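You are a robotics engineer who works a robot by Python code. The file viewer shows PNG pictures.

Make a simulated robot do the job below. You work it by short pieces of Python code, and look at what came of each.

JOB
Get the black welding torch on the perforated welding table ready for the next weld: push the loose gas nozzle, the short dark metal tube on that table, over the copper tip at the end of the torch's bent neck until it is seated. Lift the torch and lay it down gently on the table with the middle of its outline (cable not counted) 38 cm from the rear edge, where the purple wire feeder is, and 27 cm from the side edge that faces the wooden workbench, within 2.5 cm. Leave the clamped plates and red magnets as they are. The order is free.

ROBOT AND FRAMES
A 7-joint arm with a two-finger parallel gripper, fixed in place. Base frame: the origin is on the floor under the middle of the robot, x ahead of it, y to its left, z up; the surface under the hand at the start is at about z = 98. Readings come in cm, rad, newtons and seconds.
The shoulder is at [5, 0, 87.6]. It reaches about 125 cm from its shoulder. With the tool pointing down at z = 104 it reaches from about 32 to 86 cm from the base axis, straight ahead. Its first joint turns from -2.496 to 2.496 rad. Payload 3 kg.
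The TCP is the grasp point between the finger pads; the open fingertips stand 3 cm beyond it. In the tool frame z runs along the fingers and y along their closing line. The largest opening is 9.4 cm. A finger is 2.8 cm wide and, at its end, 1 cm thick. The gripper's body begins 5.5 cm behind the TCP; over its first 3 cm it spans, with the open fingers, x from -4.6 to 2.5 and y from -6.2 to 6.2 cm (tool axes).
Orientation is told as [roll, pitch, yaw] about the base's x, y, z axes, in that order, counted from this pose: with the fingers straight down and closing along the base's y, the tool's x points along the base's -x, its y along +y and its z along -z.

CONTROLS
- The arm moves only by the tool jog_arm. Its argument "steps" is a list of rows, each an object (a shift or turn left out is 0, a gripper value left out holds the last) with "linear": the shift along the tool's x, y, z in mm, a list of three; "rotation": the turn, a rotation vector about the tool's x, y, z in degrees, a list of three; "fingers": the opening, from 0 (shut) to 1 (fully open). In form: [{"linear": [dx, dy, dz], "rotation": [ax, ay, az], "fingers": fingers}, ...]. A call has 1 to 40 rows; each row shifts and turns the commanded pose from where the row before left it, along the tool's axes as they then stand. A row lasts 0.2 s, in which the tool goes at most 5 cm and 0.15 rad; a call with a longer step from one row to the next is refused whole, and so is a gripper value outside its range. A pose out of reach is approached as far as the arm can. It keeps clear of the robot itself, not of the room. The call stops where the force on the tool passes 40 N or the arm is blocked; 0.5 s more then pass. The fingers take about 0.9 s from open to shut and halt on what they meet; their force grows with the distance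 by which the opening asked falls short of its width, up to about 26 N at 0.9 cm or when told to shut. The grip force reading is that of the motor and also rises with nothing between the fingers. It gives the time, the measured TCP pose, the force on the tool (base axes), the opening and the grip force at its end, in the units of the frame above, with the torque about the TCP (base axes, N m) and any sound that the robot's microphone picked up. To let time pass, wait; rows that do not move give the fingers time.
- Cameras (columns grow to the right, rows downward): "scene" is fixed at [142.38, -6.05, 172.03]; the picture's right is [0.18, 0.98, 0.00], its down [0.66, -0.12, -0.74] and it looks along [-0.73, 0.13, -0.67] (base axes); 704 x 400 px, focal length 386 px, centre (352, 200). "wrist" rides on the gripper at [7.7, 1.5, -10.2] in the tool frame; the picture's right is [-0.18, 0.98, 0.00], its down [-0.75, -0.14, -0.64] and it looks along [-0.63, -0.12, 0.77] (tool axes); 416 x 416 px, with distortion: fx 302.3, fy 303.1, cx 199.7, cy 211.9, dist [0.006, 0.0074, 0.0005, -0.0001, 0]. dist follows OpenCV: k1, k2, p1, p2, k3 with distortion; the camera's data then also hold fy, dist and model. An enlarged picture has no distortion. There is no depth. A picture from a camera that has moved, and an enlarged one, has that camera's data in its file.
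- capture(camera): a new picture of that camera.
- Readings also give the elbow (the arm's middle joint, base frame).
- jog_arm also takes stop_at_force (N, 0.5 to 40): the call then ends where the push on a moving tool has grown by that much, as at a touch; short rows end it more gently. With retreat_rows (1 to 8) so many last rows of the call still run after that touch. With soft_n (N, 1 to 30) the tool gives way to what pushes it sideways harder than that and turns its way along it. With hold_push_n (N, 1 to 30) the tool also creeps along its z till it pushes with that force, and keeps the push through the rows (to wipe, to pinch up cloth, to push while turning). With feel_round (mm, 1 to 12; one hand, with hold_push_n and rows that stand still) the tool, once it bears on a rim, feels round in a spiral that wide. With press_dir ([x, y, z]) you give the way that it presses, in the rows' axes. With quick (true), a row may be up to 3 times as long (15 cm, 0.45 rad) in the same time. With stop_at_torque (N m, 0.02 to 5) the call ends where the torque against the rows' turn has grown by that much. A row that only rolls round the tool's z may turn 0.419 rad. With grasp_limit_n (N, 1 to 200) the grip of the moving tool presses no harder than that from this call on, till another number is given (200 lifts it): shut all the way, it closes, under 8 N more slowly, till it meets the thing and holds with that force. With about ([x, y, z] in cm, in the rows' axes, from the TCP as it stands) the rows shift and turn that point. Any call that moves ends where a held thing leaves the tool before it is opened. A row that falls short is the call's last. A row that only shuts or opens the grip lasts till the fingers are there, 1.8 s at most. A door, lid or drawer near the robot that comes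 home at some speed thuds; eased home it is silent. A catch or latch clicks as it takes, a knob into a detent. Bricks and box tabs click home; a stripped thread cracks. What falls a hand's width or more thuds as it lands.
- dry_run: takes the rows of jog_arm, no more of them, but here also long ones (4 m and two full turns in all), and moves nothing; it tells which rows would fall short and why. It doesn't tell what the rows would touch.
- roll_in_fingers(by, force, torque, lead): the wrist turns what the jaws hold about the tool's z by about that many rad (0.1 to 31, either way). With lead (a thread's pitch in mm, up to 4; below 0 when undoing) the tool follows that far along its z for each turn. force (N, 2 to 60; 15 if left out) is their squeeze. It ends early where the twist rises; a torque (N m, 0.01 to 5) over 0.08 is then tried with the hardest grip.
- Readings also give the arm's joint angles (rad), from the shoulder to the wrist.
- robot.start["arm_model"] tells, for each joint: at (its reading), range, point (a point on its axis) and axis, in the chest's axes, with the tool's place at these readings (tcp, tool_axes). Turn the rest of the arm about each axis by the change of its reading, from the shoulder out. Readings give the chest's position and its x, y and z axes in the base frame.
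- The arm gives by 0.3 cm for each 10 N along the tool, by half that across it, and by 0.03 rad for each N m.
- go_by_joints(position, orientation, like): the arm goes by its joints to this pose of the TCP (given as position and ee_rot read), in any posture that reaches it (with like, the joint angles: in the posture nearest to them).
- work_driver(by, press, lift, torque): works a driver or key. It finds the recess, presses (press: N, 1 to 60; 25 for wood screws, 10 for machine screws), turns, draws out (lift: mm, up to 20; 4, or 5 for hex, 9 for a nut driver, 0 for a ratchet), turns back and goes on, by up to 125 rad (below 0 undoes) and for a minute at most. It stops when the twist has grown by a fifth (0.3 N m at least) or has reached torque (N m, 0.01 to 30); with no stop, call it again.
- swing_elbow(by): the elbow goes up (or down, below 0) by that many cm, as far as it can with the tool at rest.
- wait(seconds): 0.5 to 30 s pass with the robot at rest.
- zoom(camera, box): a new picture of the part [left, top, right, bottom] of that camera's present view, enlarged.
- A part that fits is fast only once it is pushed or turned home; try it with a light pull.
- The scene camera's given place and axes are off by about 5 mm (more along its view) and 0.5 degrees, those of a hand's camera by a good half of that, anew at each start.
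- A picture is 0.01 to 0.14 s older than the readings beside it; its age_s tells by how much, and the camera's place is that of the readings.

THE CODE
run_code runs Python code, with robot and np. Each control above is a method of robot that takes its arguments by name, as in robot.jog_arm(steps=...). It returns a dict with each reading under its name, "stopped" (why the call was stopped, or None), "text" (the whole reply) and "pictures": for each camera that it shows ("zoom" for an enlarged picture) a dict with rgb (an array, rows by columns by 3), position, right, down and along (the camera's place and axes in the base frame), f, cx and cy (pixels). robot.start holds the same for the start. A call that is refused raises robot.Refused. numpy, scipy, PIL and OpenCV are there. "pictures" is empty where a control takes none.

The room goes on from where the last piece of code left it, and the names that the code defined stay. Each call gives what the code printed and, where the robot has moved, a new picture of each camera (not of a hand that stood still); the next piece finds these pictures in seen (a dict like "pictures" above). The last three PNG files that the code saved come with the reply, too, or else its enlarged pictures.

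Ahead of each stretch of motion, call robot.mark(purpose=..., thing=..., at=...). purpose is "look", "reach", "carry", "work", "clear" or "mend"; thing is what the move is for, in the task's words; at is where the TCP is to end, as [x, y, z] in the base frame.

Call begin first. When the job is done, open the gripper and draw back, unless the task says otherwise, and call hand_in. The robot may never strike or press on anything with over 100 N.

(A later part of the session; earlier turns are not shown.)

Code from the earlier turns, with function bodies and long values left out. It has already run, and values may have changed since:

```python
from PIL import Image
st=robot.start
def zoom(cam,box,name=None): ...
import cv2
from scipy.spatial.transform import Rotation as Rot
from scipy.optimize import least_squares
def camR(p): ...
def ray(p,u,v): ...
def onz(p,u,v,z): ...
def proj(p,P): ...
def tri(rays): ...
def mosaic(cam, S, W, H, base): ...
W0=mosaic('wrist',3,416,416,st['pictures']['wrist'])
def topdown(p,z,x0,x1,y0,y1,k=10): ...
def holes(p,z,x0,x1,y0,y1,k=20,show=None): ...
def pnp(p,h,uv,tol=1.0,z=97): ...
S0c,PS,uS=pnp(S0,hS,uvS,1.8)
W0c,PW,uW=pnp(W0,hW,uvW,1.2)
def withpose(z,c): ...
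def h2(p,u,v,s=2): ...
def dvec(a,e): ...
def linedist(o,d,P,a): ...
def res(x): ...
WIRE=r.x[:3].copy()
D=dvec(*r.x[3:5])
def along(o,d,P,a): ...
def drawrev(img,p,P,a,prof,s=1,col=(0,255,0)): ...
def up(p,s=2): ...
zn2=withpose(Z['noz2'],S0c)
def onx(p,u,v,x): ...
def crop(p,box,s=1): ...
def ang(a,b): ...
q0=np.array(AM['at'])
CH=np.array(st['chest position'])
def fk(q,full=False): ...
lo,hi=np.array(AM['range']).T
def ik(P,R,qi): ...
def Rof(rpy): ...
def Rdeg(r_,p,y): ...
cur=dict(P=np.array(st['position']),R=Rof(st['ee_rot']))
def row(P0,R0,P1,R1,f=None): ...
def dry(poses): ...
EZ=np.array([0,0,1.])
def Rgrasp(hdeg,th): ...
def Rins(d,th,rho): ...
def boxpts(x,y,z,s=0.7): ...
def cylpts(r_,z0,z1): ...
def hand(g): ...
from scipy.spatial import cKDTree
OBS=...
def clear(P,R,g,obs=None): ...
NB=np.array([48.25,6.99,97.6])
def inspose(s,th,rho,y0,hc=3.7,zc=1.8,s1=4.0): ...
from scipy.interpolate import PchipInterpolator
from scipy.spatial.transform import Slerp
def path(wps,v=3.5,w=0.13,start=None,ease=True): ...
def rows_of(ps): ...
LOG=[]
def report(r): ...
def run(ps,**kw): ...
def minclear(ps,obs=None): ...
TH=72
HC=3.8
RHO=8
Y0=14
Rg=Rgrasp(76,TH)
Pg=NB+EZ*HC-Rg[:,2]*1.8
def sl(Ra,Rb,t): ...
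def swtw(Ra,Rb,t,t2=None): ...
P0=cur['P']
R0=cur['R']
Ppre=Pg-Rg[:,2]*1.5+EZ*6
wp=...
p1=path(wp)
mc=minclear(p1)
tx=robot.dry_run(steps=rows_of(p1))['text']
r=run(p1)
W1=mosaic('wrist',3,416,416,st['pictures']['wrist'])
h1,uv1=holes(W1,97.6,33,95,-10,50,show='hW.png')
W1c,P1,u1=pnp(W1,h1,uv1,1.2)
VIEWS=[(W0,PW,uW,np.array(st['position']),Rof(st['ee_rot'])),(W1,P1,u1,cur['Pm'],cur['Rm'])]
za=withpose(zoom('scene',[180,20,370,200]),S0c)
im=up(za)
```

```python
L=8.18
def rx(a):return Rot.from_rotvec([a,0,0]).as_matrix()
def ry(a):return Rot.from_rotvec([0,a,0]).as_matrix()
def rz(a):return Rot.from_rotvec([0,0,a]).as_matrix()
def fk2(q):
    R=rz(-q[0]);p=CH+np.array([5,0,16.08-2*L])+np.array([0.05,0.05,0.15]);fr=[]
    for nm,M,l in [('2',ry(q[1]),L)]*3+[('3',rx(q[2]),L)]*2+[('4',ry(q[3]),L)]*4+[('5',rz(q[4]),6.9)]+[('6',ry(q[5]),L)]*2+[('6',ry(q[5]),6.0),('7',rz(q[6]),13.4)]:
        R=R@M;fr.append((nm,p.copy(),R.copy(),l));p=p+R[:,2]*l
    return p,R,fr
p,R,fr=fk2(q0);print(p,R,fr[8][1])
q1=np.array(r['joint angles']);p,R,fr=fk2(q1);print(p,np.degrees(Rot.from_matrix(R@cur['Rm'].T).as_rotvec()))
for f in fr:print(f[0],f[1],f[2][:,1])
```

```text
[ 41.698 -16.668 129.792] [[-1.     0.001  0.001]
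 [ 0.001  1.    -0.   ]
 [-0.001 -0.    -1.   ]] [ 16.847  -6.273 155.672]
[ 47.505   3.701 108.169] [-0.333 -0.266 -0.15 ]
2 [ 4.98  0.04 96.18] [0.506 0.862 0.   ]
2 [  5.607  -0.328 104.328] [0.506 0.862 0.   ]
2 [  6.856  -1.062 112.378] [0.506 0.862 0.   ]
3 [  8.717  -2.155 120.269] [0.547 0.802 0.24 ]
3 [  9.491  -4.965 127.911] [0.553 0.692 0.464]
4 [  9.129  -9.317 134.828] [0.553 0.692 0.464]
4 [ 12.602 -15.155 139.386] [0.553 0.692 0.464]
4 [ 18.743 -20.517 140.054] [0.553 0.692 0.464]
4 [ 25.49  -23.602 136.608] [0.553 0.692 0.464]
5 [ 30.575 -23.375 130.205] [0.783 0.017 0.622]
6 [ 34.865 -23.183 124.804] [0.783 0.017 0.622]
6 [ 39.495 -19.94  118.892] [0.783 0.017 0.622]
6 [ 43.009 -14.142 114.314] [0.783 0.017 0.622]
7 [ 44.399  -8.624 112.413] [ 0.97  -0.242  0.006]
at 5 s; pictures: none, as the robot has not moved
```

```python
def ik2(P,R,qi,q3=None):
    def f(q):
        p,r_,_=fk2(q);return np.r_[p-P,30*Rot.from_matrix(r_@R.T).as_rotvec(),0.02*(q-qi),(50*(q[2]-q3) if q3 is not None else 0)]
    s=least_squares(f,np.clip(qi,lo+1e-4,hi-1e-4),bounds=(lo,hi));return s.x,np.linalg.norm(s.fun[:6])
tt=np.linspace(0,2*np.pi,28)
PIV=np.array([[rr*np.cos(a),y,rr*np.sin(a)] for a in tt for y,rr in [(-4.9,1.5),(-4.9,3),(-4.2,4),(-3,4),(-1.5,4),(0,4),(1.5,4),(3,4),(4.2,4),(4.9,3),(4.9,1.5)]])
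LNK=boxpts((-3.6,3.6),(-4.5,4.5),(0,8),1.0)
def armpts(q):
    _,_,fr=fk2(q);o=[]
    for i,(nm,p,R,l) in enumerate(fr):
        if i in(10,11,12): o+= [p+PIV@R.T,p+(LNK*[1,1,(l if i<12 else 4.5)/8])@R.T]
        if i==9: o+=[p+cylpts(5,-5,4)@R.T]
    return np.concatenate(o)
KD={k:cKDTree(v) for k,v in OBS.items()}
KD['postonly']=cKDTree(boxpts((32,36.2),(-29.6,-25.2),(90,119.3)))
def armclear(q):
    A=armpts(q);return {k:round(float(t.query(A)[0].min()),1) for k,t in KD.items()}
for nm,P_,R_ in [('now',cur['P'],cur['R']),('grasp',Pg,Rg)]+[('h%d'%h,NB+EZ*HC-Rgrasp(h,TH)[:,2]*1.8,Rgrasp(h,TH)) for h in (65,85,95)]+[('ins%d'%s,)+inspose(s,TH,RHO,Y0,HC) for s in(-1,4,9)]:
    print(nm)
    for q3 in (0.35,0.25,0.15,0.05,-0.05,-0.15,-0.3):
        q,e=ik2(P_,R_,q1,q3);print('  ',q,round(e,2),armclear(q),fk2(q)[2][8][1])
zb=withpose(zoom('scene',[190,65,270,135]),S0c);Image.fromarray(up(zb)).save('a.png')
im=up(za)
for u,v_ in (proj(za,armpts(q1))+.5)*2-.5: cv2.circle(im,(int(u),int(v_)),0,(255,255,0),1)
for u,v_ in (proj(za,OBS['post'])+.5)*2-.5: cv2.circle(im,(int(u),int(v_)),0,(255,0,255),1)
Image.fromarray(im).save('b.png')
```

```text
now
   [0.504 0.09  0.35  0.588 0.574 0.348 0.834] 0.0 {'post': 0.1, 'tip': 8.5, 'postonly': 0.1} [ 23.997 -25.843 134.539]
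   [0.529 0.088 0.25  0.588 0.755 0.382 0.713] 0.0 {'post': 0.1, 'tip': 9.1, 'postonly': 0.1} [ 25.519 -23.486 136.664]
   [0.553 0.086 0.15  0.588 0.913 0.423 0.618] 0.0 {'post': 0.1, 'tip': 9.3, 'postonly': 0.9} [ 27.054 -20.788 138.288]
   [0.579 0.082 0.05  0.588 1.051 0.469 0.548] 0.0 {'post': 0.2, 'tip': 9.5, 'postonly': 1.8} [ 28.556 -17.832 139.362]
   [ 0.604  0.077 -0.05   0.587  1.177  0.518  0.497] 0.0 {'post': 0.6, 'tip': 9.6, 'postonly': 2.5} [ 29.979 -14.712 139.852]
   [ 0.63   0.07  -0.15   0.586  1.294  0.569  0.464] 0.0 {'post': 1.9, 'tip': 9.6, 'postonly': 2.9} [ 31.281 -11.525 139.742]
   [ 0.667  0.057 -0.3    0.584  1.466  0.649  0.444] 0.0 {'post': 2.6, 'tip': 9.6, 'postonly': 3.4} [ 32.916  -6.843 138.459]
grasp
   [0.495 0.135 0.35  0.607 0.619 0.307 0.65 ] 0.0 {'post': 0.1, 'tip': 4.6, 'postonly': 0.1} [ 27.823 -26.975 129.779]
   [0.51  0.133 0.25  0.607 0.811 0.344 0.524] 0.0 {'post': 0.1, 'tip': 4.4, 'postonly': 0.2} [ 29.568 -24.689 131.881]
   [0.526 0.13  0.15  0.606 0.973 0.387 0.432] 0.0 {'post': 0.1, 'tip': 4.3, 'postonly': 0.2} [ 31.238 -22.022 133.511]
   [0.543 0.125 0.05  0.605 1.113 0.435 0.367] 0.0 {'post': 0.2, 'tip': 4.1, 'postonly': 0.8} [ 32.782 -19.055 134.621]
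   [ 0.559  0.12  -0.05   0.604  1.238  0.485  0.324] 0.0 {'post': 0.9, 'tip': 4.0, 'postonly': 1.9} [ 34.154 -15.879 135.177]
   [ 0.575  0.113 -0.15   0.604  1.354  0.538  0.3  ] 0.0 {'post': 2.0, 'tip': 3.9, 'postonly': 3.2} [ 35.314 -12.591 135.162]
   [ 0.597  0.101 -0.3    0.604  1.523  0.619  0.293] 0.0 {'post': 3.1, 'tip': 3.9, 'postonly': 4.8} [ 36.579  -7.666 134.062]
h65
   [0.572 0.121 0.349 0.646 0.798 0.256 0.53 ] 1.0 {'post': 0.1, 'tip': 5.7, 'postonly': 0.2} [ 25.101 -26.959 129.828]
   [0.575 0.115 0.249 0.646 0.996 0.301 0.407] 0.81 {'post': 0.1, 'tip': 5.2, 'postonly': 0.2} [ 26.808 -24.508 132.09 ]
   [0.576 0.109 0.15  0.646 1.153 0.353 0.329] 0.65 {'post': 0.1, 'tip': 5.0, 'postonly': 0.3} [ 28.491 -21.631 133.856]
   [0.576 0.102 0.05  0.646 1.284 0.407 0.285] 0.54 {'post': 0.1, 'tip': 5.0, 'postonly': 1.4} [ 30.093 -18.424 135.063]
   [ 0.574  0.095 -0.05   0.646  1.398  0.463  0.265] 0.49 {'post': 0.8, 'tip': 5.0, 'postonly': 2.6} [ 31.562 -14.996 135.667]
   [ 0.571  0.089 -0.15   0.646  1.503  0.521  0.265] 0.51 {'post': 2.0, 'tip': 5.0, 'postonly': 4.0} [ 32.853 -11.474 135.643]
   [ 0.563  0.079 -0.299  0.646  1.656  0.607  0.297] 0.73 {'post': 3.0, 'tip': 4.9, 'postonly': 5.3} [ 34.381  -6.322 134.445]
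h85
   [0.408 0.15  0.35  0.565 0.503 0.363 0.725] 0.0 {'post': 0.0, 'tip': 2.5, 'postonly': 0.1} [ 30.877 -26.524 129.802]
   [0.439 0.15  0.25  0.566 0.683 0.391 0.605] 0.0 {'post': 0.2, 'tip': 2.7, 'postonly': 0.3} [ 32.492 -24.4   131.706]
   [0.471 0.149 0.15  0.567 0.843 0.426 0.508] 0.0 {'post': 0.2, 'tip': 2.9, 'postonly': 0.2} [ 34.017 -21.926 133.183]
   [0.503 0.146 0.05  0.567 0.986 0.466 0.432] 0.0 {'post': 0.5, 'tip': 3.0, 'postonly': 0.9} [ 35.405 -19.176 134.19 ]
   [ 0.536  0.142 -0.05   0.566  1.117  0.51   0.376] 0.0 {'post': 1.3, 'tip': 3.0, 'postonly': 2.0} [ 36.616 -16.231 134.695]
   [ 0.568  0.135 -0.15   0.565  1.239  0.556  0.338] 0.0 {'post': 2.1, 'tip': 3.0, 'postonly': 2.8} [ 37.615 -13.18  134.683]
   [ 0.616  0.122 -0.3    0.562  1.416  0.63   0.309] 0.0 {'post': 3.4, 'tip': 3.0, 'postonly': 4.3} [ 38.654  -8.606 133.685]
h95
   [0.308 0.167 0.35  0.519 0.412 0.426 0.766] 0.0 {'post': 0.1, 'tip': 0.7, 'postonly': 0.9} [ 34.41  -25.494 129.702]
   [0.357 0.17  0.25  0.522 0.574 0.446 0.657] 0.0 {'post': 1.2, 'tip': 0.9, 'postonly': 2.2} [ 35.867 -23.558 131.403]
   [0.405 0.171 0.15  0.524 0.726 0.473 0.562] 0.0 {'post': 2.7, 'tip': 1.1, 'postonly': 3.7} [ 37.214 -21.303 132.719]
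   [0.452 0.169 0.05  0.525 0.867 0.505 0.483] 0.0 {'post': 4.1, 'tip': 1.3, 'postonly': 4.8} [ 38.409 -18.8   133.615]
   [ 0.5    0.165 -0.05   0.524  0.999  0.541  0.42 ] 0.0 {'post': 5.1, 'tip': 1.6, 'postonly': 5.6} [ 39.417 -16.122 134.064]
   [ 0.549  0.159 -0.15   0.522  1.125  0.581  0.373] 0.0 {'post': 5.7, 'tip': 1.8, 'postonly': 6.2} [ 40.209 -13.351 134.051]
   [ 0.624  0.145 -0.3    0.517  1.309  0.646  0.329] 0.0 {'post': 6.5, 'tip': 1.9, 'postonly': 7.0} [ 40.944  -9.197 133.157]
ins-1
   [ 0.431 -0.031  0.35   0.617 -1.032  0.233  0.01 ] 0.0 {'post': 3.8, 'tip': 17.6, 'postonly': 4.9} [ 15.004 -18.499 141.871]
   [ 0.436 -0.03   0.25   0.617 -0.778  0.191 -0.157] 0.0 {'post': 3.4, 'tip': 17.6, 'postonly': 5.2} [ 16.317 -15.563 143.759]
   [ 0.441 -0.029  0.15   0.616 -0.429  0.161 -0.42 ] 0.0 {'post': 3.2, 'tip': 17.6, 'postonly': 5.6} [ 17.768 -12.362 145.065]
   [ 0.448 -0.029  0.05   0.616  0.006  0.15  -0.771] 0.0 {'post': 3.7, 'tip': 17.6, 'postonly': 5.2} [ 19.311  -9.001 145.744]
   [ 0.455 -0.029 -0.05   0.616  0.438  0.162 -1.119] 0.0 {'post': 3.9, 'tip': 17.6, 'postonly': 4.8} [ 20.896  -5.59  145.772]
   [ 0.462 -0.03  -0.15   0.616  0.78   0.194 -1.376] 0.0 {'post': 3.6, 'tip': 17.6, 'postonly': 5.0} [ 22.473  -2.239 145.148]
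   [ 0.47  -0.034 -0.3    0.617  1.129  0.261 -1.592] 0.0 {'post': 3.3, 'tip': 17.6, 'postonly': 5.5} [ 24.707   2.435 143.046]
ins4
   [ 0.331 -0.001  0.35   0.58  -0.889  0.232 -0.352] 0.0 {'post': 4.6, 'tip': 16.1, 'postonly': 5.9} [ 19.42  -19.422 141.379]
   [ 0.356  0.003  0.25   0.581 -0.608  0.197 -0.542] 0.0 {'post': 5.0, 'tip': 16.1, 'postonly': 6.1} [ 20.609 -16.552 143.256]
   [ 0.381  0.005  0.15   0.582 -0.253  0.175 -0.81 ] 0.0 {'post': 5.6, 'tip': 16.1, 'postonly': 6.5} [ 21.909 -13.41  144.561]
   [ 0.406  0.006  0.05   0.582  0.147  0.173 -1.122] 0.0 {'post': 6.0, 'tip': 16.1, 'postonly': 7.1} [ 23.278 -10.098 145.25 ]
   [ 0.431  0.005 -0.05   0.582  0.517  0.191 -1.404] 0.0 {'post': 5.7, 'tip': 16.1, 'postonly': 6.5} [ 24.673  -6.726 145.301]
   [ 0.457  0.003 -0.15   0.582  0.813  0.224 -1.612] 0.0 {'post': 5.5, 'tip': 16.1, 'postonly': 6.2} [ 26.048  -3.403 144.71 ]
   [ 0.493 -0.003 -0.3    0.58   1.136  0.29  -1.794] 0.0 {'post': 5.4, 'tip': 16.1, 'postonly': 6.2} [ 27.976   1.252 142.672]
ins9
   [ 0.188  0.019  0.35   0.554 -0.91   0.239 -0.26 ] 0.0 {'post': 8.5, 'tip': 14.6, 'postonly': 10.1} [ 23.782 -18.225 141.016]
   [ 0.225  0.024  0.25   0.557 -0.64   0.203 -0.433] 0.0 {'post': 8.9, 'tip': 14.5, 'postonly': 10.1} [ 24.701 -15.366 142.843]
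   [ 0.262  0.028  0.15   0.558 -0.299  0.18  -0.679] 0.0 {'post': 9.2, 'tip': 14.5, 'postonly': 10.4} [ 25.687 -12.232 144.109]
   [ 0.298  0.029  0.05   0.559  0.088  0.175 -0.974] 0.0 {'post': 10.0, 'tip': 14.5, 'postonly': 11.0} [ 26.709  -8.926 144.774]
   [ 0.335  0.028 -0.05   0.559  0.459  0.189 -1.252] 0.0 {'post': 10.5, 'tip': 14.5, 'postonly': 11.4} [ 27.734  -5.555 144.816]
   [ 0.371  0.026 -0.15   0.558  0.765  0.219 -1.464] 0.0 {'post': 10.3, 'tip': 14.5, 'postonly': 11.1} [ 28.729  -2.227 144.233]
   [ 0.426  0.018 -0.3    0.556  1.105  0.281 -1.654] 0.0 {'post': 10.1, 'tip': 14.5, 'postonly': 10.8} [ 30.098   2.447 142.232]
at 5 s; pictures: a.png, b.png
```

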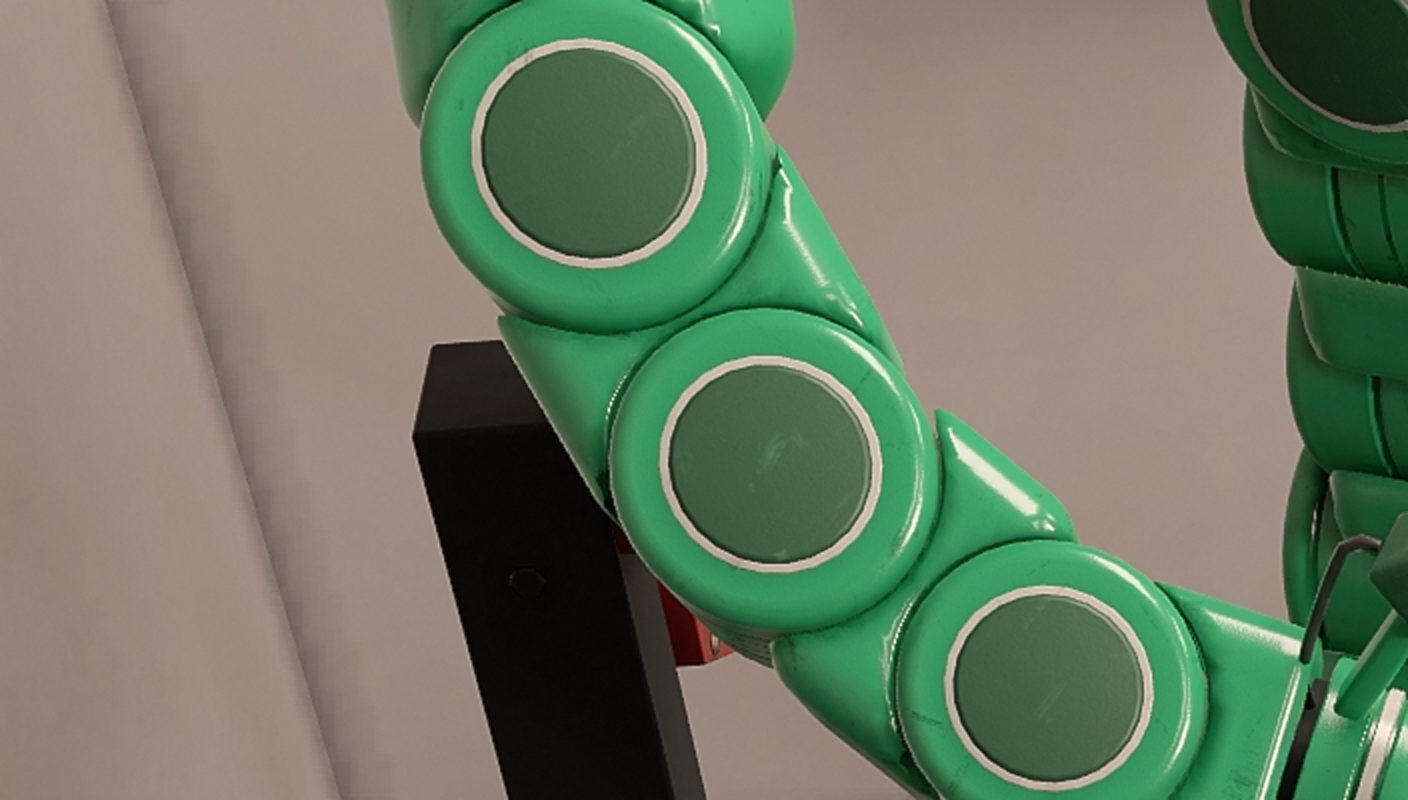

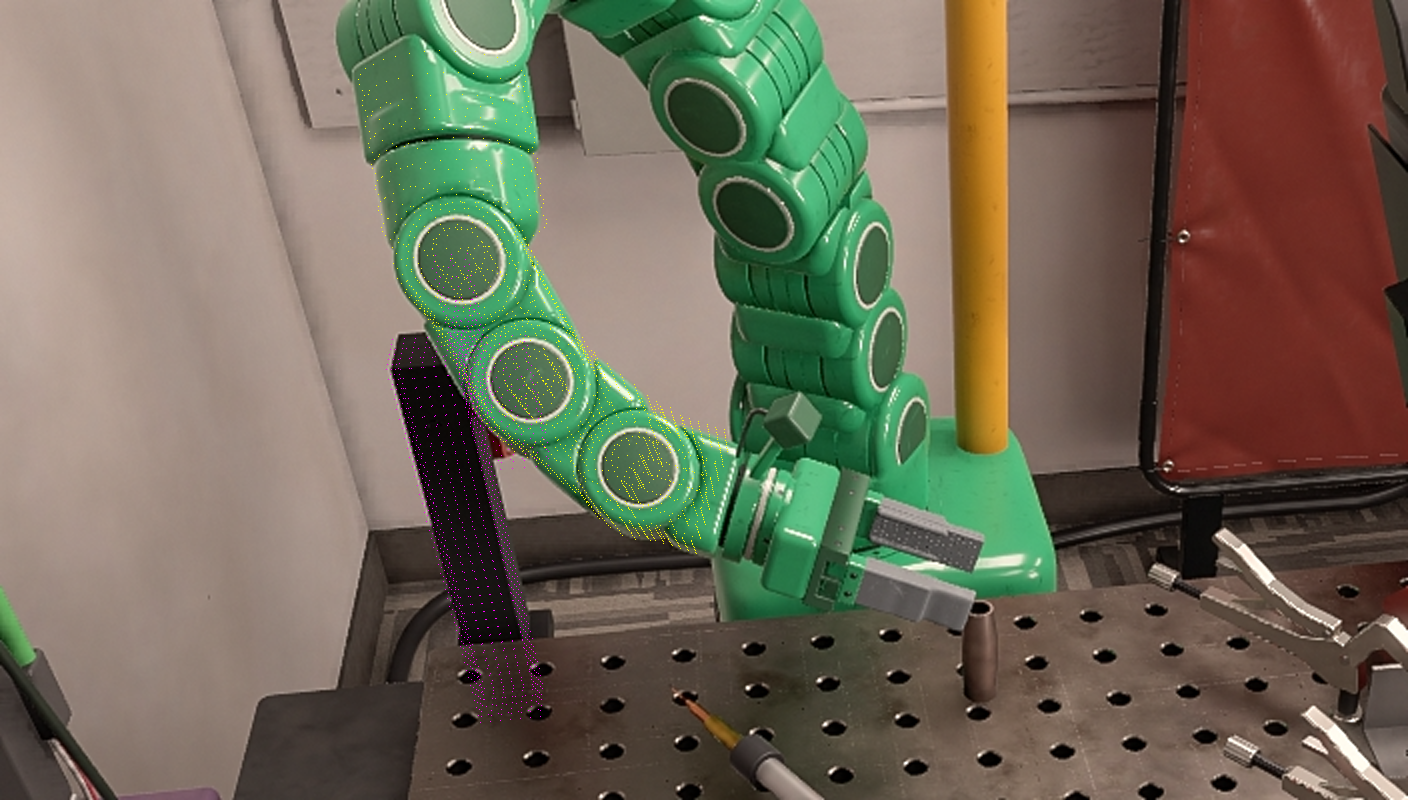

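```python
TH=70
Rg=Rgrasp(88,TH);Pg=NB+EZ*HC-Rg[:,2]*1.8
robot.mark(purpose='reach',thing='gas nozzle',at=[float(x) for x in Pg])
r=robot.swing_elbow(by=3.2);report(r);print(r['elbow'])
q1=np.array(r['joint angles']);cur.update(Pm=np.array(r['position']),Rm=Rof(r['ee_rot']))
print(armclear(q1))
for q3 in (q1[2]+0.1,q1[2],q1[2]-0.05):
    q,e=ik2(Pg,Rg,q1,q3);print(q,e,armclear(q))
```

```text
{'stopped': None, 'time': 6.2, 'position': [47.45, 3.91, 108.45], 'ee_rot': [0.005, 1.253, -1.807], 'contact_force': [0.2, -0.9, 0.0], 'wrist_torque': [0.0, -0.01, -0.01], 'opening': 5.71, 'gripper_force': 0.0, 'joint angles': [0.588, 0.082, 0.019, 0.588, 1.087, 0.482, 0.522]}
[29.26, -17.02, 139.49]
{'post': 0.3, 'tip': 9.3, 'postonly': 2.0}
[0.455 0.148 0.119 0.554 0.839 0.443 0.524] 3.674647827327033e-06 {'post': 1.2, 'tip': 3.0, 'postonly': 1.7}
[0.492 0.145 0.019 0.554 0.981 0.481 0.45 ] 1.5586232657675567e-06 {'post': 2.0, 'tip': 3.2, 'postonly': 2.6}
[ 0.51   0.143 -0.031  0.554  1.047  0.502  0.421] 1.8109436443229131e-06 {'post': 2.3, 'tip': 3.2, 'postonly': 3.0}
at 6 s; pictures: scene, wrist
```

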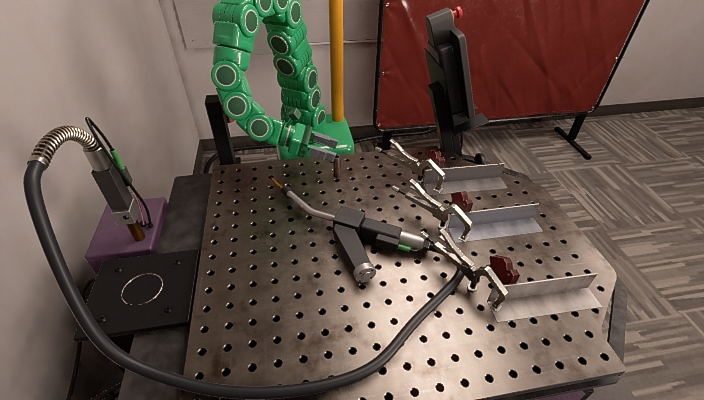

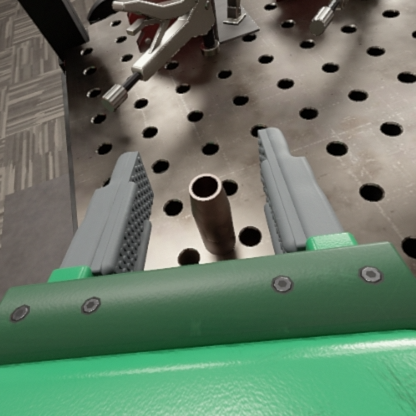

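```python
Rc0=VIEWS[0][4].T@camR(W0);tc0=VIEWS[0][4].T@(W0['position']-VIEWS[0][3]);print(tc0,VIEWS[1][4].T@(W1['position']-VIEWS[1][3]))
FING=[(9.42,(307,473),(895,372)),(5.71,(414,455),(775,392))]
def camtool(x,base):
    R=Rot.from_rotvec(x[3:6]).as_matrix()@Rc0;q=dict(base);q.update(position=tc0+x[:3],right=R[:,0],down=R[:,1],along=R[:,2]);return q
CT=np.array([52,-5,97.6])
def t2b(P,x): return (P-CT)@rz(x[9]).T+CT+x[6:9]
def calib():
    def f(x):
        c=camtool(x,W0);o=[x[:3]/0.2,x[3:6]/0.004,(x[10:13]-[1.35,0,3])/[0.1,0.1,0.1]]
        for i,(W,P,uv,Pm,Rm) in enumerate(VIEWS):
            e=x[13+6*i:19+6*i];o+=[e[:3]/0.03,e[3:]/0.0012]
            o.append((proj(c,(t2b(P,x)-Pm-e[:3])@(Rot.from_rotvec(e[3:]).as_matrix()@Rm))-uv).ravel()/1.0)
        for g,a,b in FING:
            o.append((proj(c,np.array([[x[10],-g/2-x[11],x[12]],[x[10],g/2+x[11],x[12]]]))-[a,b]).ravel()/2)
        return np.concatenate(o)
    x0=np.zeros(13+6*len(VIEWS));x0[10:13]=[1.35,0,3]
    s=least_squares(f,x0);print('cam',s.x[:3],np.degrees(s.x[3:6]),'table',s.x[6:9],np.degrees(s.x[9]),'fing',s.x[10:13],'cost',s.cost);return s.x
X=calib()
Ptop,e=tri([ray(W1c,614,560),h2(zn2,689,130)]);print(Ptop,e)
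print(t2b(Ptop,X))
# clamp screw ends
c1=crop(S0c,(1450,530,1850,830),3);Image.fromarray(c1['rgb']).save('a.png')
for n,a,b in [('screw1',(331,312),(1508,597)),('screw2',(949,85),(1572,750))]: print(n,tri([ray(W1c,*a),ray(S0c,*b)]))
```

```text
[  7.63    1.3   -10.176] [  7.611   1.564 -10.209]
cam [ 0.212  0.151 -0.165] [ 0.155 -0.059 -0.074] table [-0.271  0.049  0.201] 0.1876029942870375 fing [1.255 0.081 2.952] cost 12.046532428429753
[ 48.35    6.994 104.846] [0.002557112239886114, 0.002557112239875778]
[ 48.04    7.031 105.046]
screw1 (array([ 43.49 ,  20.622, 102.812]), [0.011164396020545447, 0.011164396020569076])
screw2 (array([ 62.92 ,  20.757, 102.94 ]), [0.002630740490349142, 0.002630740490344859])
at 6 s; pictures: a.png
```

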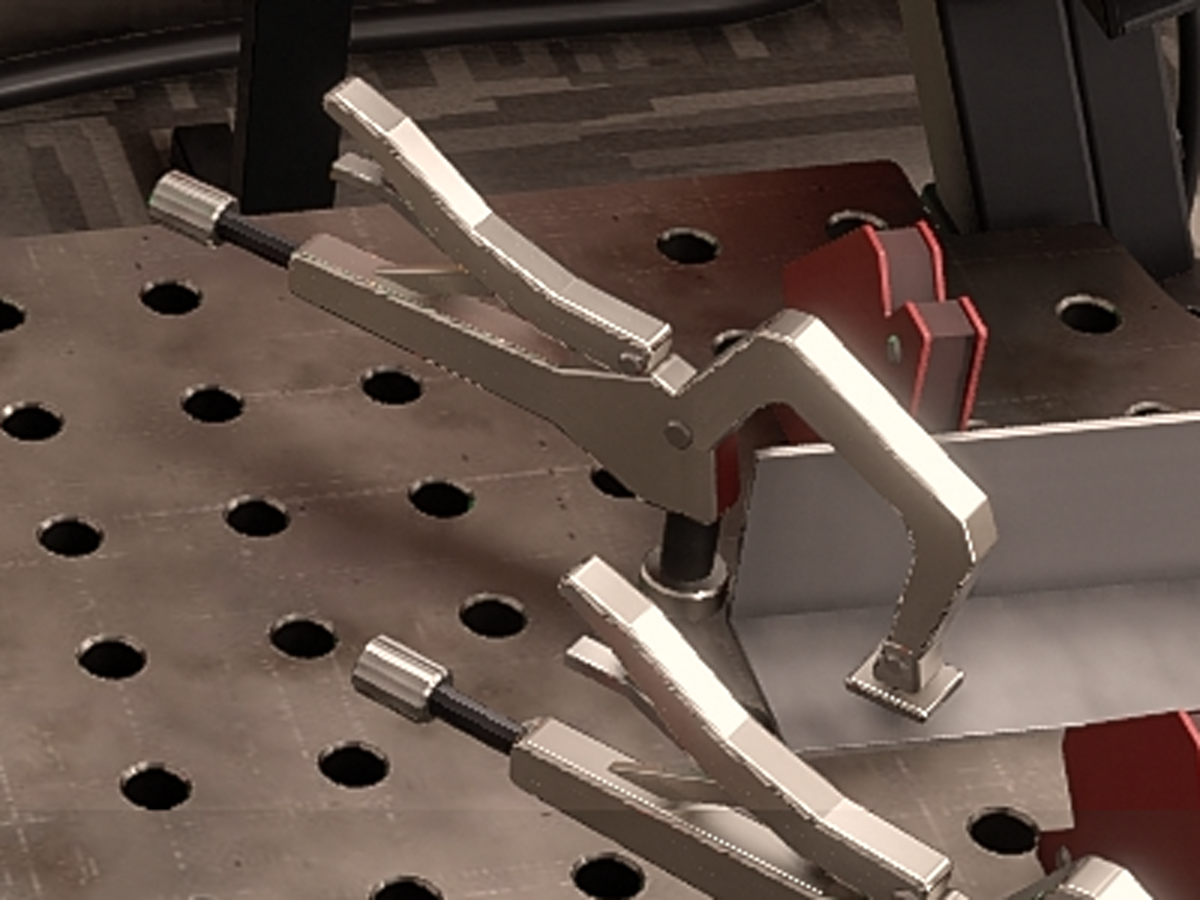

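```python
NB=np.array([48.34,6.99,97.6]);NBb=np.array([48.04,7.03,97.75])
Pg=NBb+EZ*HC-Rg[:,2]*1.75
Rm_=sl(cur['R'],Rg,0.75)
p2=path([((cur['P']+Pg)/2+np.array([0.1,0.2,0]),Rm_,0.55),(Pg,Rg,0.5)],v=1.5,w=0.08)
q=q1
for p,r_,g in p2:
    q,e=ik2(p,r_,q);print(q[2].round(2),armclear(q),(r_.T@(NBb+EZ*6-p)).round(2))
r=run(p2)
q1=np.array(r['joint angles']);print(armclear(q1))
```

```text
0.02 {'post': 0.4, 'tip': 9.1, 'postonly': 2.0} [-3.12 -0.17  4.16]
0.01 {'post': 0.7, 'tip': 8.3, 'postonly': 1.8} [-2.41 -0.11  3.66]
-0.01 {'post': 0.8, 'tip': 7.0, 'postonly': 2.0} [-1.32 -0.03  2.93]
-0.02 {'post': 1.4, 'tip': 5.8, 'postonly': 2.5} [-0.21  0.01  2.25]
-0.02 {'post': 1.7, 'tip': 4.6, 'postonly': 2.6} [ 0.92 -0.    1.6 ]
-0.02 {'post': 1.9, 'tip': 3.8, 'postonly': 2.7} [ 1.68 -0.    1.19]
-0.02 {'post': 2.1, 'tip': 3.4, 'postonly': 2.8} [ 2.07 -0.    1.  ]
{'stopped': None, 'time': 7.9, 'position': [47.96, 5.3, 102.06], 'ee_rot': [-0.008, 1.221, -1.613], 'contact_force': [-0.4, 0.3, -0.3], 'wrist_torque': [0.03, 0.0, 0.0], 'opening': 4.84, 'gripper_force': 0.0, 'joint angles': [0.506, 0.143, -0.01, 0.557, 1.018, 0.492, 0.428]}
{"joints allow a turn about the tool's z of": [2.618, -4.189]}
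err [-0.023 -0.087 -0.089] [-0.036  0.158  0.013]
{'post': 1.9, 'tip': 3.2, 'postonly': 2.5}
at 8 s; pictures: scene, wrist
```

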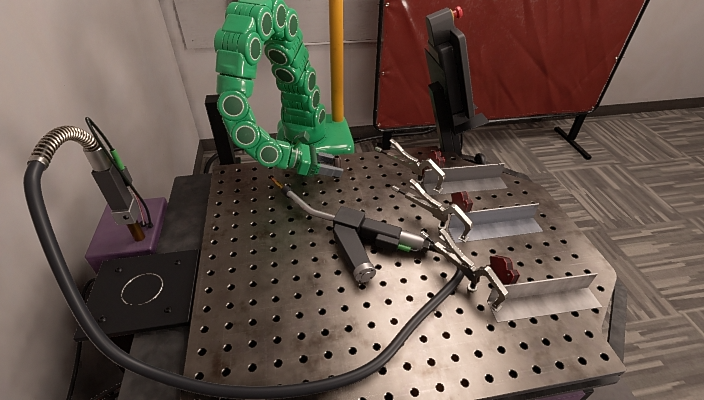

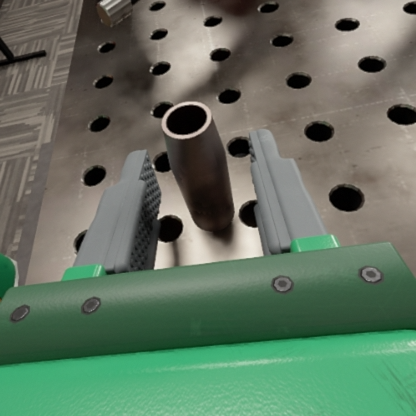

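```python
W2=mosaic('wrist',3,416,416,st['pictures']['wrist'])
h_,uv_=holes(W2,97.6,33,95,-10,50)
W2c,P2,u2=pnp(W2,h_,uv_,1.2)
VIEWS.append((W2,P2,u2,cur['Pm'],cur['Rm']));X=calib()
off=cur['Rm'].T@(t2b(NB+EZ*HC,X)-cur['Pm']);print('nozzle in tool',off)
PROF=[(0,1.25),(5.2,1.25),(7.2,0.95),(7.2,0.77)]
Image.fromarray(drawrev(W2c['rgb'].copy(),W2c,NB,EZ,PROF)[250:850,250:950]).save('a.png')
if abs(off[1])<0.2:
    r=run([(cur['P'],cur['R'],0.0)])
    W3=mosaic('wrist',3,416,416,st['pictures']['wrist'])
    Image.fromarray(drawrev(W3['rgb'].copy(),W2c,NB,EZ,PROF)[250:850,250:950]).save('b.png')
```

```text
pnp n 10 rms 0.91 dt [ 0.199  0.014 -0.031] drot deg [-0.072  0.1    0.02 ]
cam [ 0.217  0.143 -0.133] [ 0.122 -0.081 -0.055] table [-0.257  0.062  0.169] 0.17699769494500295 fing [1.265 0.076 2.964] cost 17.556078345005524
nozzle in tool [0.136 0.027 1.806]
{'stopped': None, 'time': 8.7, 'position': [47.96, 5.3, 102.08], 'ee_rot': [-0.007, 1.219, -1.614], 'contact_force': [-0.7, 0.3, 0.6], 'wrist_torque': [0.01, 0.04, 0.01], 'opening': 2.39, 'gripper_force': 25.9, 'joint angles': [0.506, 0.143, -0.01, 0.557, 1.018, 0.492, 0.428]}
{'mean force': [-0.16, -0.18, 0.25], "joints allow a turn about the tool's z of": [2.618, -4.189]}
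err [-0.023 -0.087 -0.069] [-0.151  0.144 -0.099]
at 9 s; pictures: scene, wrist, a.png, b.png
```

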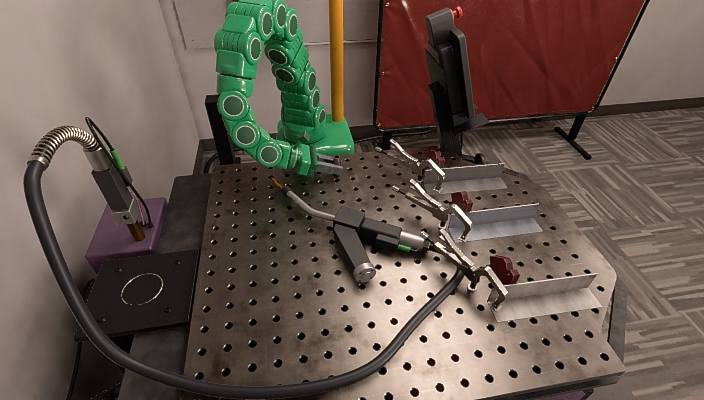

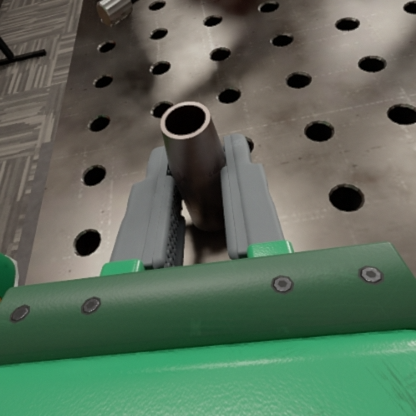

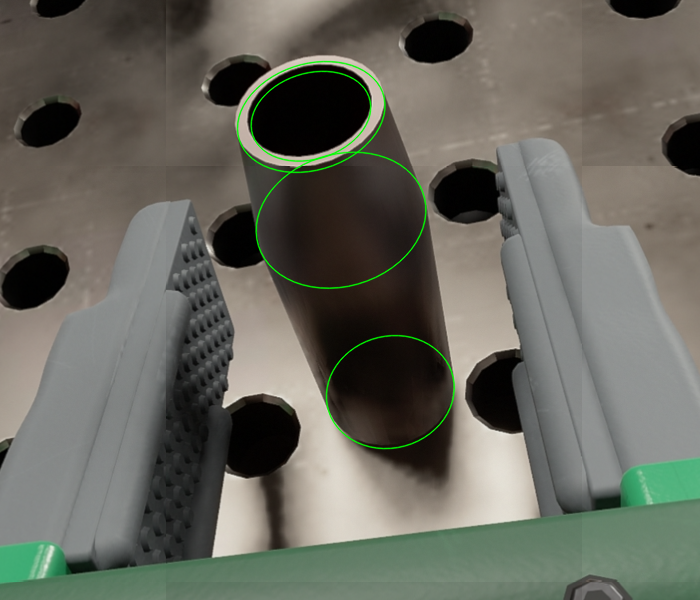

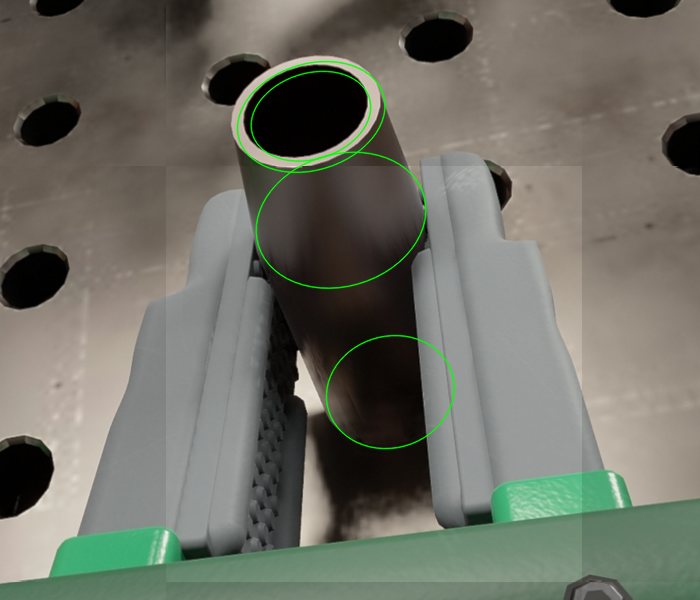

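```python
Mt=cur['Rm'].T@(t2b(NB,X)-cur['Pm']);At=cur['Rm'].T@(-EZ);print(Mt,At);Mt[1]=0;At[1]=0;At/=np.linalg.norm(At)
THm=np.degrees(np.arctan2(-At[0],At[2]));print(THm)
WIREb=t2b(WIRE,X);Db=rz(X[9])@D
def ins(s,rho=8,y0=10,s1=3.5):
    yaw=-np.radians(y0)*np.clip((s1-s)/(s1+0.7),0,1.5)
    R=rz(yaw)@Rins(Db,THm,rho)
    return WIREb+Db*s-R@Mt,R
def sim(ps,q,pr=True):
    out=[]
    for p,r_,g in ps:
        q,e=ik2(p,r_,q);c=clear(p,r_,2.5);m=p+r_@Mt
        nz=np.array([m-r_@At*l for l in np.linspace(0,7.2,8)])
        out.append(q)
        if pr:print(p.round(1),q.round(2),round(e,2),armclear(q)['post'],'hand',min(v['post'] for v in c.values()),min(v['tip'] for v in c.values()),min(v['table'] for v in c.values()),'noz',round(KD['tip'].query(nz)[0].min(),1),round(nz[:,2].min()-97.6,1))
    return out
print(sim(p1,q0,False)[-1])
Pi,Ri=ins(-0.9)
Pa,Ra=cur['P'],cur['R']
wp=[(Pa+[0.2,0,2.5],Ra),(Pa+[0.6,-0.6,5],swtw(Ra,Ri,0.12,0.08)),(np.array([48.5,1,108.5]),swtw(Ra,Ri,0.38,0.3)),(np.array([47,-5.5,108.5]),swtw(Ra,Ri,0.65,0.58)),(np.array([44.5,-11.5,106.5]),swtw(Ra,Ri,0.88,0.85)),(Pi+[-0.3,0.5,1.0],swtw(Ra,Ri,0.985,0.98)),(Pi,Ri)]
p3=path(wp,v=2.5)
_=sim(p3,q1);print(robot.dry_run(steps=rows_of(p3))['text'])
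_=sim([ins(s)+(0,) for s in np.arange(-0.5,9,1)],_[-1])
```

```text
[-3.446  0.033  3.122] [-0.939  0.002  0.345]
69.84400931080198
[0.531 0.088 0.24  0.588 0.772 0.386 0.702]
[ 48.    5.4 103. ] [ 0.5   0.14 -0.01  0.55  1.02  0.5   0.45] 0.0 2.2 hand 8.8 2.6 2.9 noz 18.2 1.1
[ 48.2   5.4 104.6] [ 0.51  0.13 -0.02  0.55  1.03  0.51  0.48] 0.0 2.6 hand 8.6 4.1 4.6 noz 18.2 2.7
[ 48.5   5.1 106.3] [ 0.5   0.1  -0.02  0.55  1.02  0.5   0.46] 0.0 4.0 hand 8.4 6.8 6.0 noz 17.3 4.3
[ 48.6   4.7 107.3] [ 0.49  0.08 -0.02  0.55  1.    0.48  0.41] 0.0 4.9 hand 8.3 8.8 6.6 noz 16.3 5.2
[ 48.6   4.1 107.7] [ 0.49  0.07 -0.03  0.54  0.98  0.47  0.34] 0.0 5.8 hand 8.2 9.8 6.8 noz 15.4 5.7
[ 48.6   3.3 108.1] [ 0.48  0.06 -0.03  0.54  0.95  0.45  0.28] 0.0 6.3 hand 7.9 10.1 6.9 noz 14.3 6.2
[ 48.5   2.3 108.4] [ 0.48  0.05 -0.02  0.54  0.91  0.44  0.2 ] 0.0 6.7 hand 7.5 10.4 7.0 noz 13.2 6.6
[ 48.5   1.4 108.5] [ 0.47  0.04 -0.01  0.55  0.88  0.42  0.12] 0.0 7.0 hand 7.2 10.2 7.0 noz 12.0 6.9
[ 48.5   0.3 108.5] [ 0.47  0.03 -0.01  0.55  0.84  0.4   0.04] 0.0 7.5 hand 7.1 10.1 6.9 noz 11.0 7.1
[ 48.3  -0.8 108.5] [ 0.47  0.02 -0.01  0.54  0.8   0.39 -0.03] 0.0 8.0 hand 7.2 10.1 6.9 noz 10.0 7.4
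[ 48.   -2.  108.5] [ 0.47  0.01 -0.01  0.54  0.75  0.38 -0.12] 0.0 8.1 hand 7.3 9.8 6.9 noz 9.1 7.6
[ 47.7  -3.2 108.5] [ 0.47  0.01 -0.    0.55  0.7   0.36 -0.2 ] 0.0 8.0 hand 7.3 9.3 7.0 noz 8.3 7.9
[ 47.3  -4.5 108.5] [ 0.47 -0.    0.01  0.55  0.65  0.34 -0.29] 0.0 7.5 hand 7.2 8.2 7.1 noz 7.8 8.2
[ 47.   -5.7 108.5] [ 0.47 -0.01  0.02  0.56  0.6   0.32 -0.37] 0.0 7.1 hand 7.0 7.2 7.1 noz 7.4 8.5
[ 46.5  -6.8 108.4] [ 0.46 -0.01  0.02  0.56  0.55  0.31 -0.45] 0.0 7.0 hand 6.9 6.4 6.9 noz 6.9 8.5
[ 46.1  -7.9 108.1] [ 0.46 -0.02  0.02  0.56  0.5   0.29 -0.53] 0.0 6.8 hand 6.7 5.6 6.6 noz 6.4 8.4
[ 45.6  -9.  107.6] [ 0.46 -0.03  0.03  0.57  0.44  0.27 -0.62] 0.0 6.3 hand 6.3 4.7 6.3 noz 5.8 8.1
[ 45.  -10.2 107.1] [ 0.46 -0.03  0.03  0.58  0.38  0.25 -0.7 ] 0.0 5.8 hand 5.8 3.9 5.8 noz 5.1 7.7
[ 44.5 -11.4 106.5] [ 0.47 -0.04  0.05  0.59  0.32  0.23 -0.79] 0.0 5.1 hand 5.1 3.1 5.4 noz 4.4 7.2
[ 43.9 -13.  105.7] [ 0.48 -0.04  0.05  0.6   0.26  0.21 -0.87] 0.0 4.2 hand 4.3 2.8 4.8 noz 3.3 6.4
[ 43.4 -14.6 104.6] [ 0.5  -0.04  0.06  0.61  0.19  0.18 -0.96] 0.0 3.3 hand 2.3 3.0 3.5 noz 1.9 5.2
[ 43.3 -15.5 103.5] [ 0.5  -0.03  0.06  0.62  0.15  0.16 -1.01] 0.0 2.8 hand 1.2 3.3 2.4 noz 1.3 4.2
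[ 43.6 -15.8 102.8] [ 0.5  -0.03  0.06  0.62  0.13  0.15 -1.03] 0.0 2.7 hand 0.7 3.4 1.6 noz 1.2 3.4
every row is in reach
[ 44.  -15.7 102.8] [ 0.5  -0.03  0.06  0.62  0.13  0.15 -1.04] 0.0 2.8 hand 0.6 3.0 1.6 noz 0.8 3.4
[ 44.9 -15.3 102.8] [ 0.48 -0.02  0.07  0.61  0.12  0.15 -1.05] 0.0 3.2 hand 0.6 2.2 1.6 noz 0.5 3.4
[ 45.8 -14.9 102.8] [ 0.47 -0.01  0.08  0.6   0.1   0.16 -1.07] 0.0 3.8 hand 1.5 1.3 1.6 noz 0.5 3.4
[ 46.7 -14.6 102.7] [ 0.45 -0.01  0.08  0.6   0.09  0.16 -1.09] 0.0 4.4 hand 2.4 1.0 1.6 noz 0.5 3.4
[ 47.6 -14.2 102.7] [ 0.43 -0.    0.09  0.59  0.08  0.16 -1.11] 0.0 4.9 hand 3.3 1.1 1.6 noz 0.5 3.3
[ 48.5 -13.7 102.7] [ 0.41  0.    0.08  0.59  0.09  0.16 -1.1 ] 0.0 5.7 hand 4.2 1.0 1.5 noz 0.5 3.3
[ 49.3 -13.1 102.7] [ 0.39  0.01  0.08  0.58  0.1   0.16 -1.08] 0.0 6.5 hand 4.9 1.0 1.5 noz 0.5 3.3
[ 50.2 -12.6 102.7] [ 0.37  0.01  0.07  0.58  0.11  0.16 -1.07] 0.0 7.4 hand 5.7 1.0 1.5 noz 0.5 3.3
[ 51.  -12.1 102.7] [ 0.35  0.02  0.07  0.57  0.12  0.16 -1.06] 0.0 8.2 hand 6.5 1.0 1.5 noz 0.5 3.3
[ 51.9 -11.5 102.7] [ 0.33  0.02  0.06  0.57  0.13  0.16 -1.05] 0.0 9.0 hand 7.4 1.0 1.5 noz 0.5 3.3
at 9 s; pictures: scene, wrist
```

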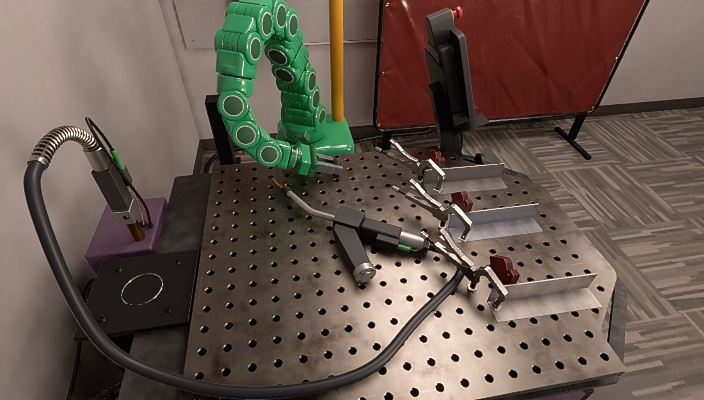

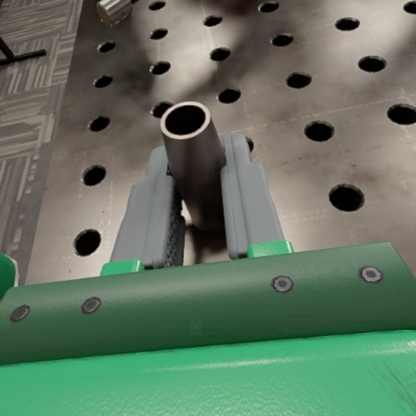

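```python
_hand=hand
def hand(g):
    h=_hand(g);h['cam']=np.r_[boxpts((6.3,10.5),(-0.2,3.3),(-13.2,-9.2)),boxpts((3,7),(0,2.5),(-13.5,-11))];return h
RHO,Y0=13,12
Pi,Ri=ins(-0.9,RHO,Y0)
wp=[(Pa+[0.1,0,2.5],Ra),(Pa+[0.5,-0.6,4.8],swtw(Ra,Ri,0.12,0.08)),(np.array([48.3,1,108]),swtw(Ra,Ri,0.38,0.3)),(np.array([46.5,-5.5,108]),swtw(Ra,Ri,0.65,0.58)),(np.array([44.2,-11.3,106.3]),swtw(Ra,Ri,0.88,0.85)),(Pi+[-0.5,0.3,1.0],swtw(Ra,Ri,0.985,0.98)),(Pi,Ri)]
p3=path(wp,v=2.0)
qs=sim(p3,q1,False);_=sim(p3[-5:],qs[-6])
ok=True
for p,r_,g in p3[-7:]:
    m=p+r_@Mt-WIREb;s=m@Db;lat=np.linalg.norm(m-s*Db);print(round(s,2),round(lat,2));ok&=(lat>3 or s<-0.6)
tx=robot.dry_run(steps=rows_of(p3))['text'];print(tx)
assert ok and 'every' in tx
robot.mark(purpose='carry',thing='gas nozzle',at=[float(x) for x in Pi])
r=run(p3);q1=np.array(r['joint angles'])
```

```text
[ 44.1 -11.6 106.2] [ 0.43 -0.05  0.02  0.61  0.32  0.19 -0.77] 0.0 6.3 hand 5.7 3.1 5.2 noz 4.1 6.8
[ 43.5 -13.3 105.4] [ 0.44 -0.05  0.02  0.62  0.26  0.17 -0.85] 0.0 5.1 hand 4.5 3.1 4.3 noz 2.9 6.0
[ 43.1 -14.8 104.3] [ 0.46 -0.05  0.02  0.63  0.2   0.14 -0.93] 0.0 4.0 hand 3.4 3.4 3.1 noz 1.8 5.0
[ 43.2 -15.4 103.3] [ 0.45 -0.05  0.02  0.63  0.17  0.12 -0.96] 0.0 3.9 hand 2.7 3.5 2.0 noz 1.4 4.0
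[ 43.5 -15.5 102.8] [ 0.44 -0.04  0.02  0.64  0.16  0.11 -0.97] 0.0 4.0 hand 2.5 3.4 1.5 noz 1.2 3.4
3.26 5.7
2.42 5.08
1.48 4.33
0.18 3.14
-0.95 1.73
-1.13 0.62
-0.9 0.0
every row is in reach
{'stopped': None, 'time': 13.9, 'position': [43.53, -15.68, 102.58], 'ee_rot': [-0.237, -0.324, 0.422], 'contact_force': [-1.0, 0.0, -0.1], 'wrist_torque': [-0.01, 0.01, 0.03], 'opening': 2.39, 'gripper_force': 25.9, 'joint angles': [0.44, -0.042, 0.014, 0.637, 0.166, 0.11, -0.97]}
{"joints allow a turn about the tool's z of": [4.712, -3.142]}
err [ 0.037 -0.144 -0.189] [ 0.058  0.248 -0.121]
at 14 s; pictures: scene, wrist
```

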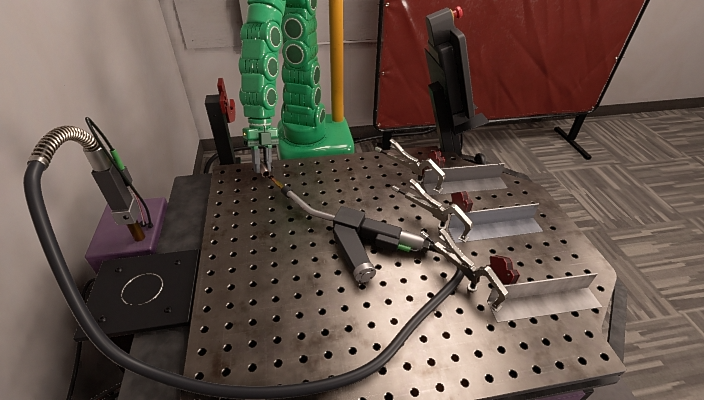

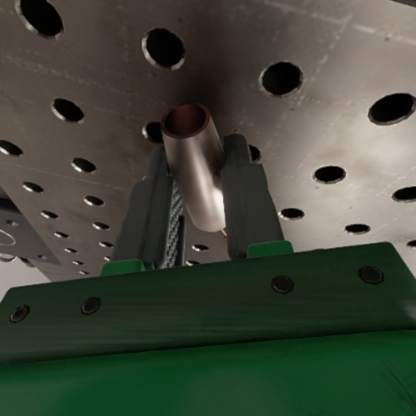

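```python
def b2t(P,x): return (P-CT-x[6:9])@rz(x[9])+CT
W4=mosaic('wrist',3,416,416,st['pictures']['wrist'])
h_,uv_=holes(W4,97.6,33,80,-35,15,show=None)
W4c,P4,u4=pnp(W4,h_,uv_,1.2)
Xold=X.copy()
VIEWS.append((W4,P4,u4,cur['Pm'],cur['Rm']));X=calib()
Mt=VIEWS[2][4].T@(t2b(NB,X)-VIEWS[2][3]);print(Mt);Mt[1]-=0.03
def nozzle_table(): return b2t(cur['Pm']+cur['Rm']@Mt,X),rz(-X[9])@cur['Rm']@At
m,a=nozzle_table()
N=np.cross(EZ,D);N/=np.linalg.norm(N);U=np.cross(D,N);F=np.c_[D,N,U]
print('kin  mouth rel',F.T@(m-WIRE),'axis',F.T@a)
# via the camera alone
mc=camR(W2c).T@(NB-W2c['position']);ac=camR(W2c).T@(-EZ)
m2=W4c['position']+camR(W4c)@mc;a2=camR(W4c)@ac;print('cam  mouth rel',F.T@(m2-WIRE),'axis',F.T@a2)
PROF=[(0,1.25),(5.2,1.25),(7.28,0.95),(7.28,0.77)]
TPROF=[(0,.06),(1.8,.2),(2.6,.4),(4.58,.58),(8.65,.58),(8.65,1.37)]
zs=withpose(zoom('scene',[245,155,305,200]),S0c)
im=drawrev(up(zs),zs,m,-a,PROF[:1],2);drawrev(im,zs,WIRE,D,TPROF,2,(255,0,255));Image.fromarray(im).save('a.png')
im=drawrev(W4c['rgb'].copy(),W4c,m,-a,PROF);drawrev(im,W4c,WIRE,D,TPROF[:2],1,(255,0,255));Image.fromarray(im).save('b.png')
zq=withpose(zoom('wrist',[180,195,250,265]),W4c)
im=drawrev(up(zq),zq,m,-a,PROF[:1],2);drawrev(im,zq,WIRE,D,TPROF[:2],2,(255,0,255));Image.fromarray(im).save('c.png')
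```

```text
pnp n 5 rms 0.59 dt [ 0.006  0.105 -0.194] drot deg [0.062 0.127 0.022]
cam [ 0.236  0.138 -0.158] [ 0.072 -0.075 -0.032] table [-0.275  0.038  0.206] 0.10743231733919728 fing [1.273 0.083 2.966] cost 20.859252186445783
[-3.406  0.034  3.076]
kin  mouth rel [-0.964 -0.122 -0.216] axis [ 0.976 -0.218 -0.004]
cam  mouth rel [-0.877 -0.065 -0.266] axis [ 0.977 -0.214 -0.005]
at 14 s; pictures: a.png, b.png, c.png
```

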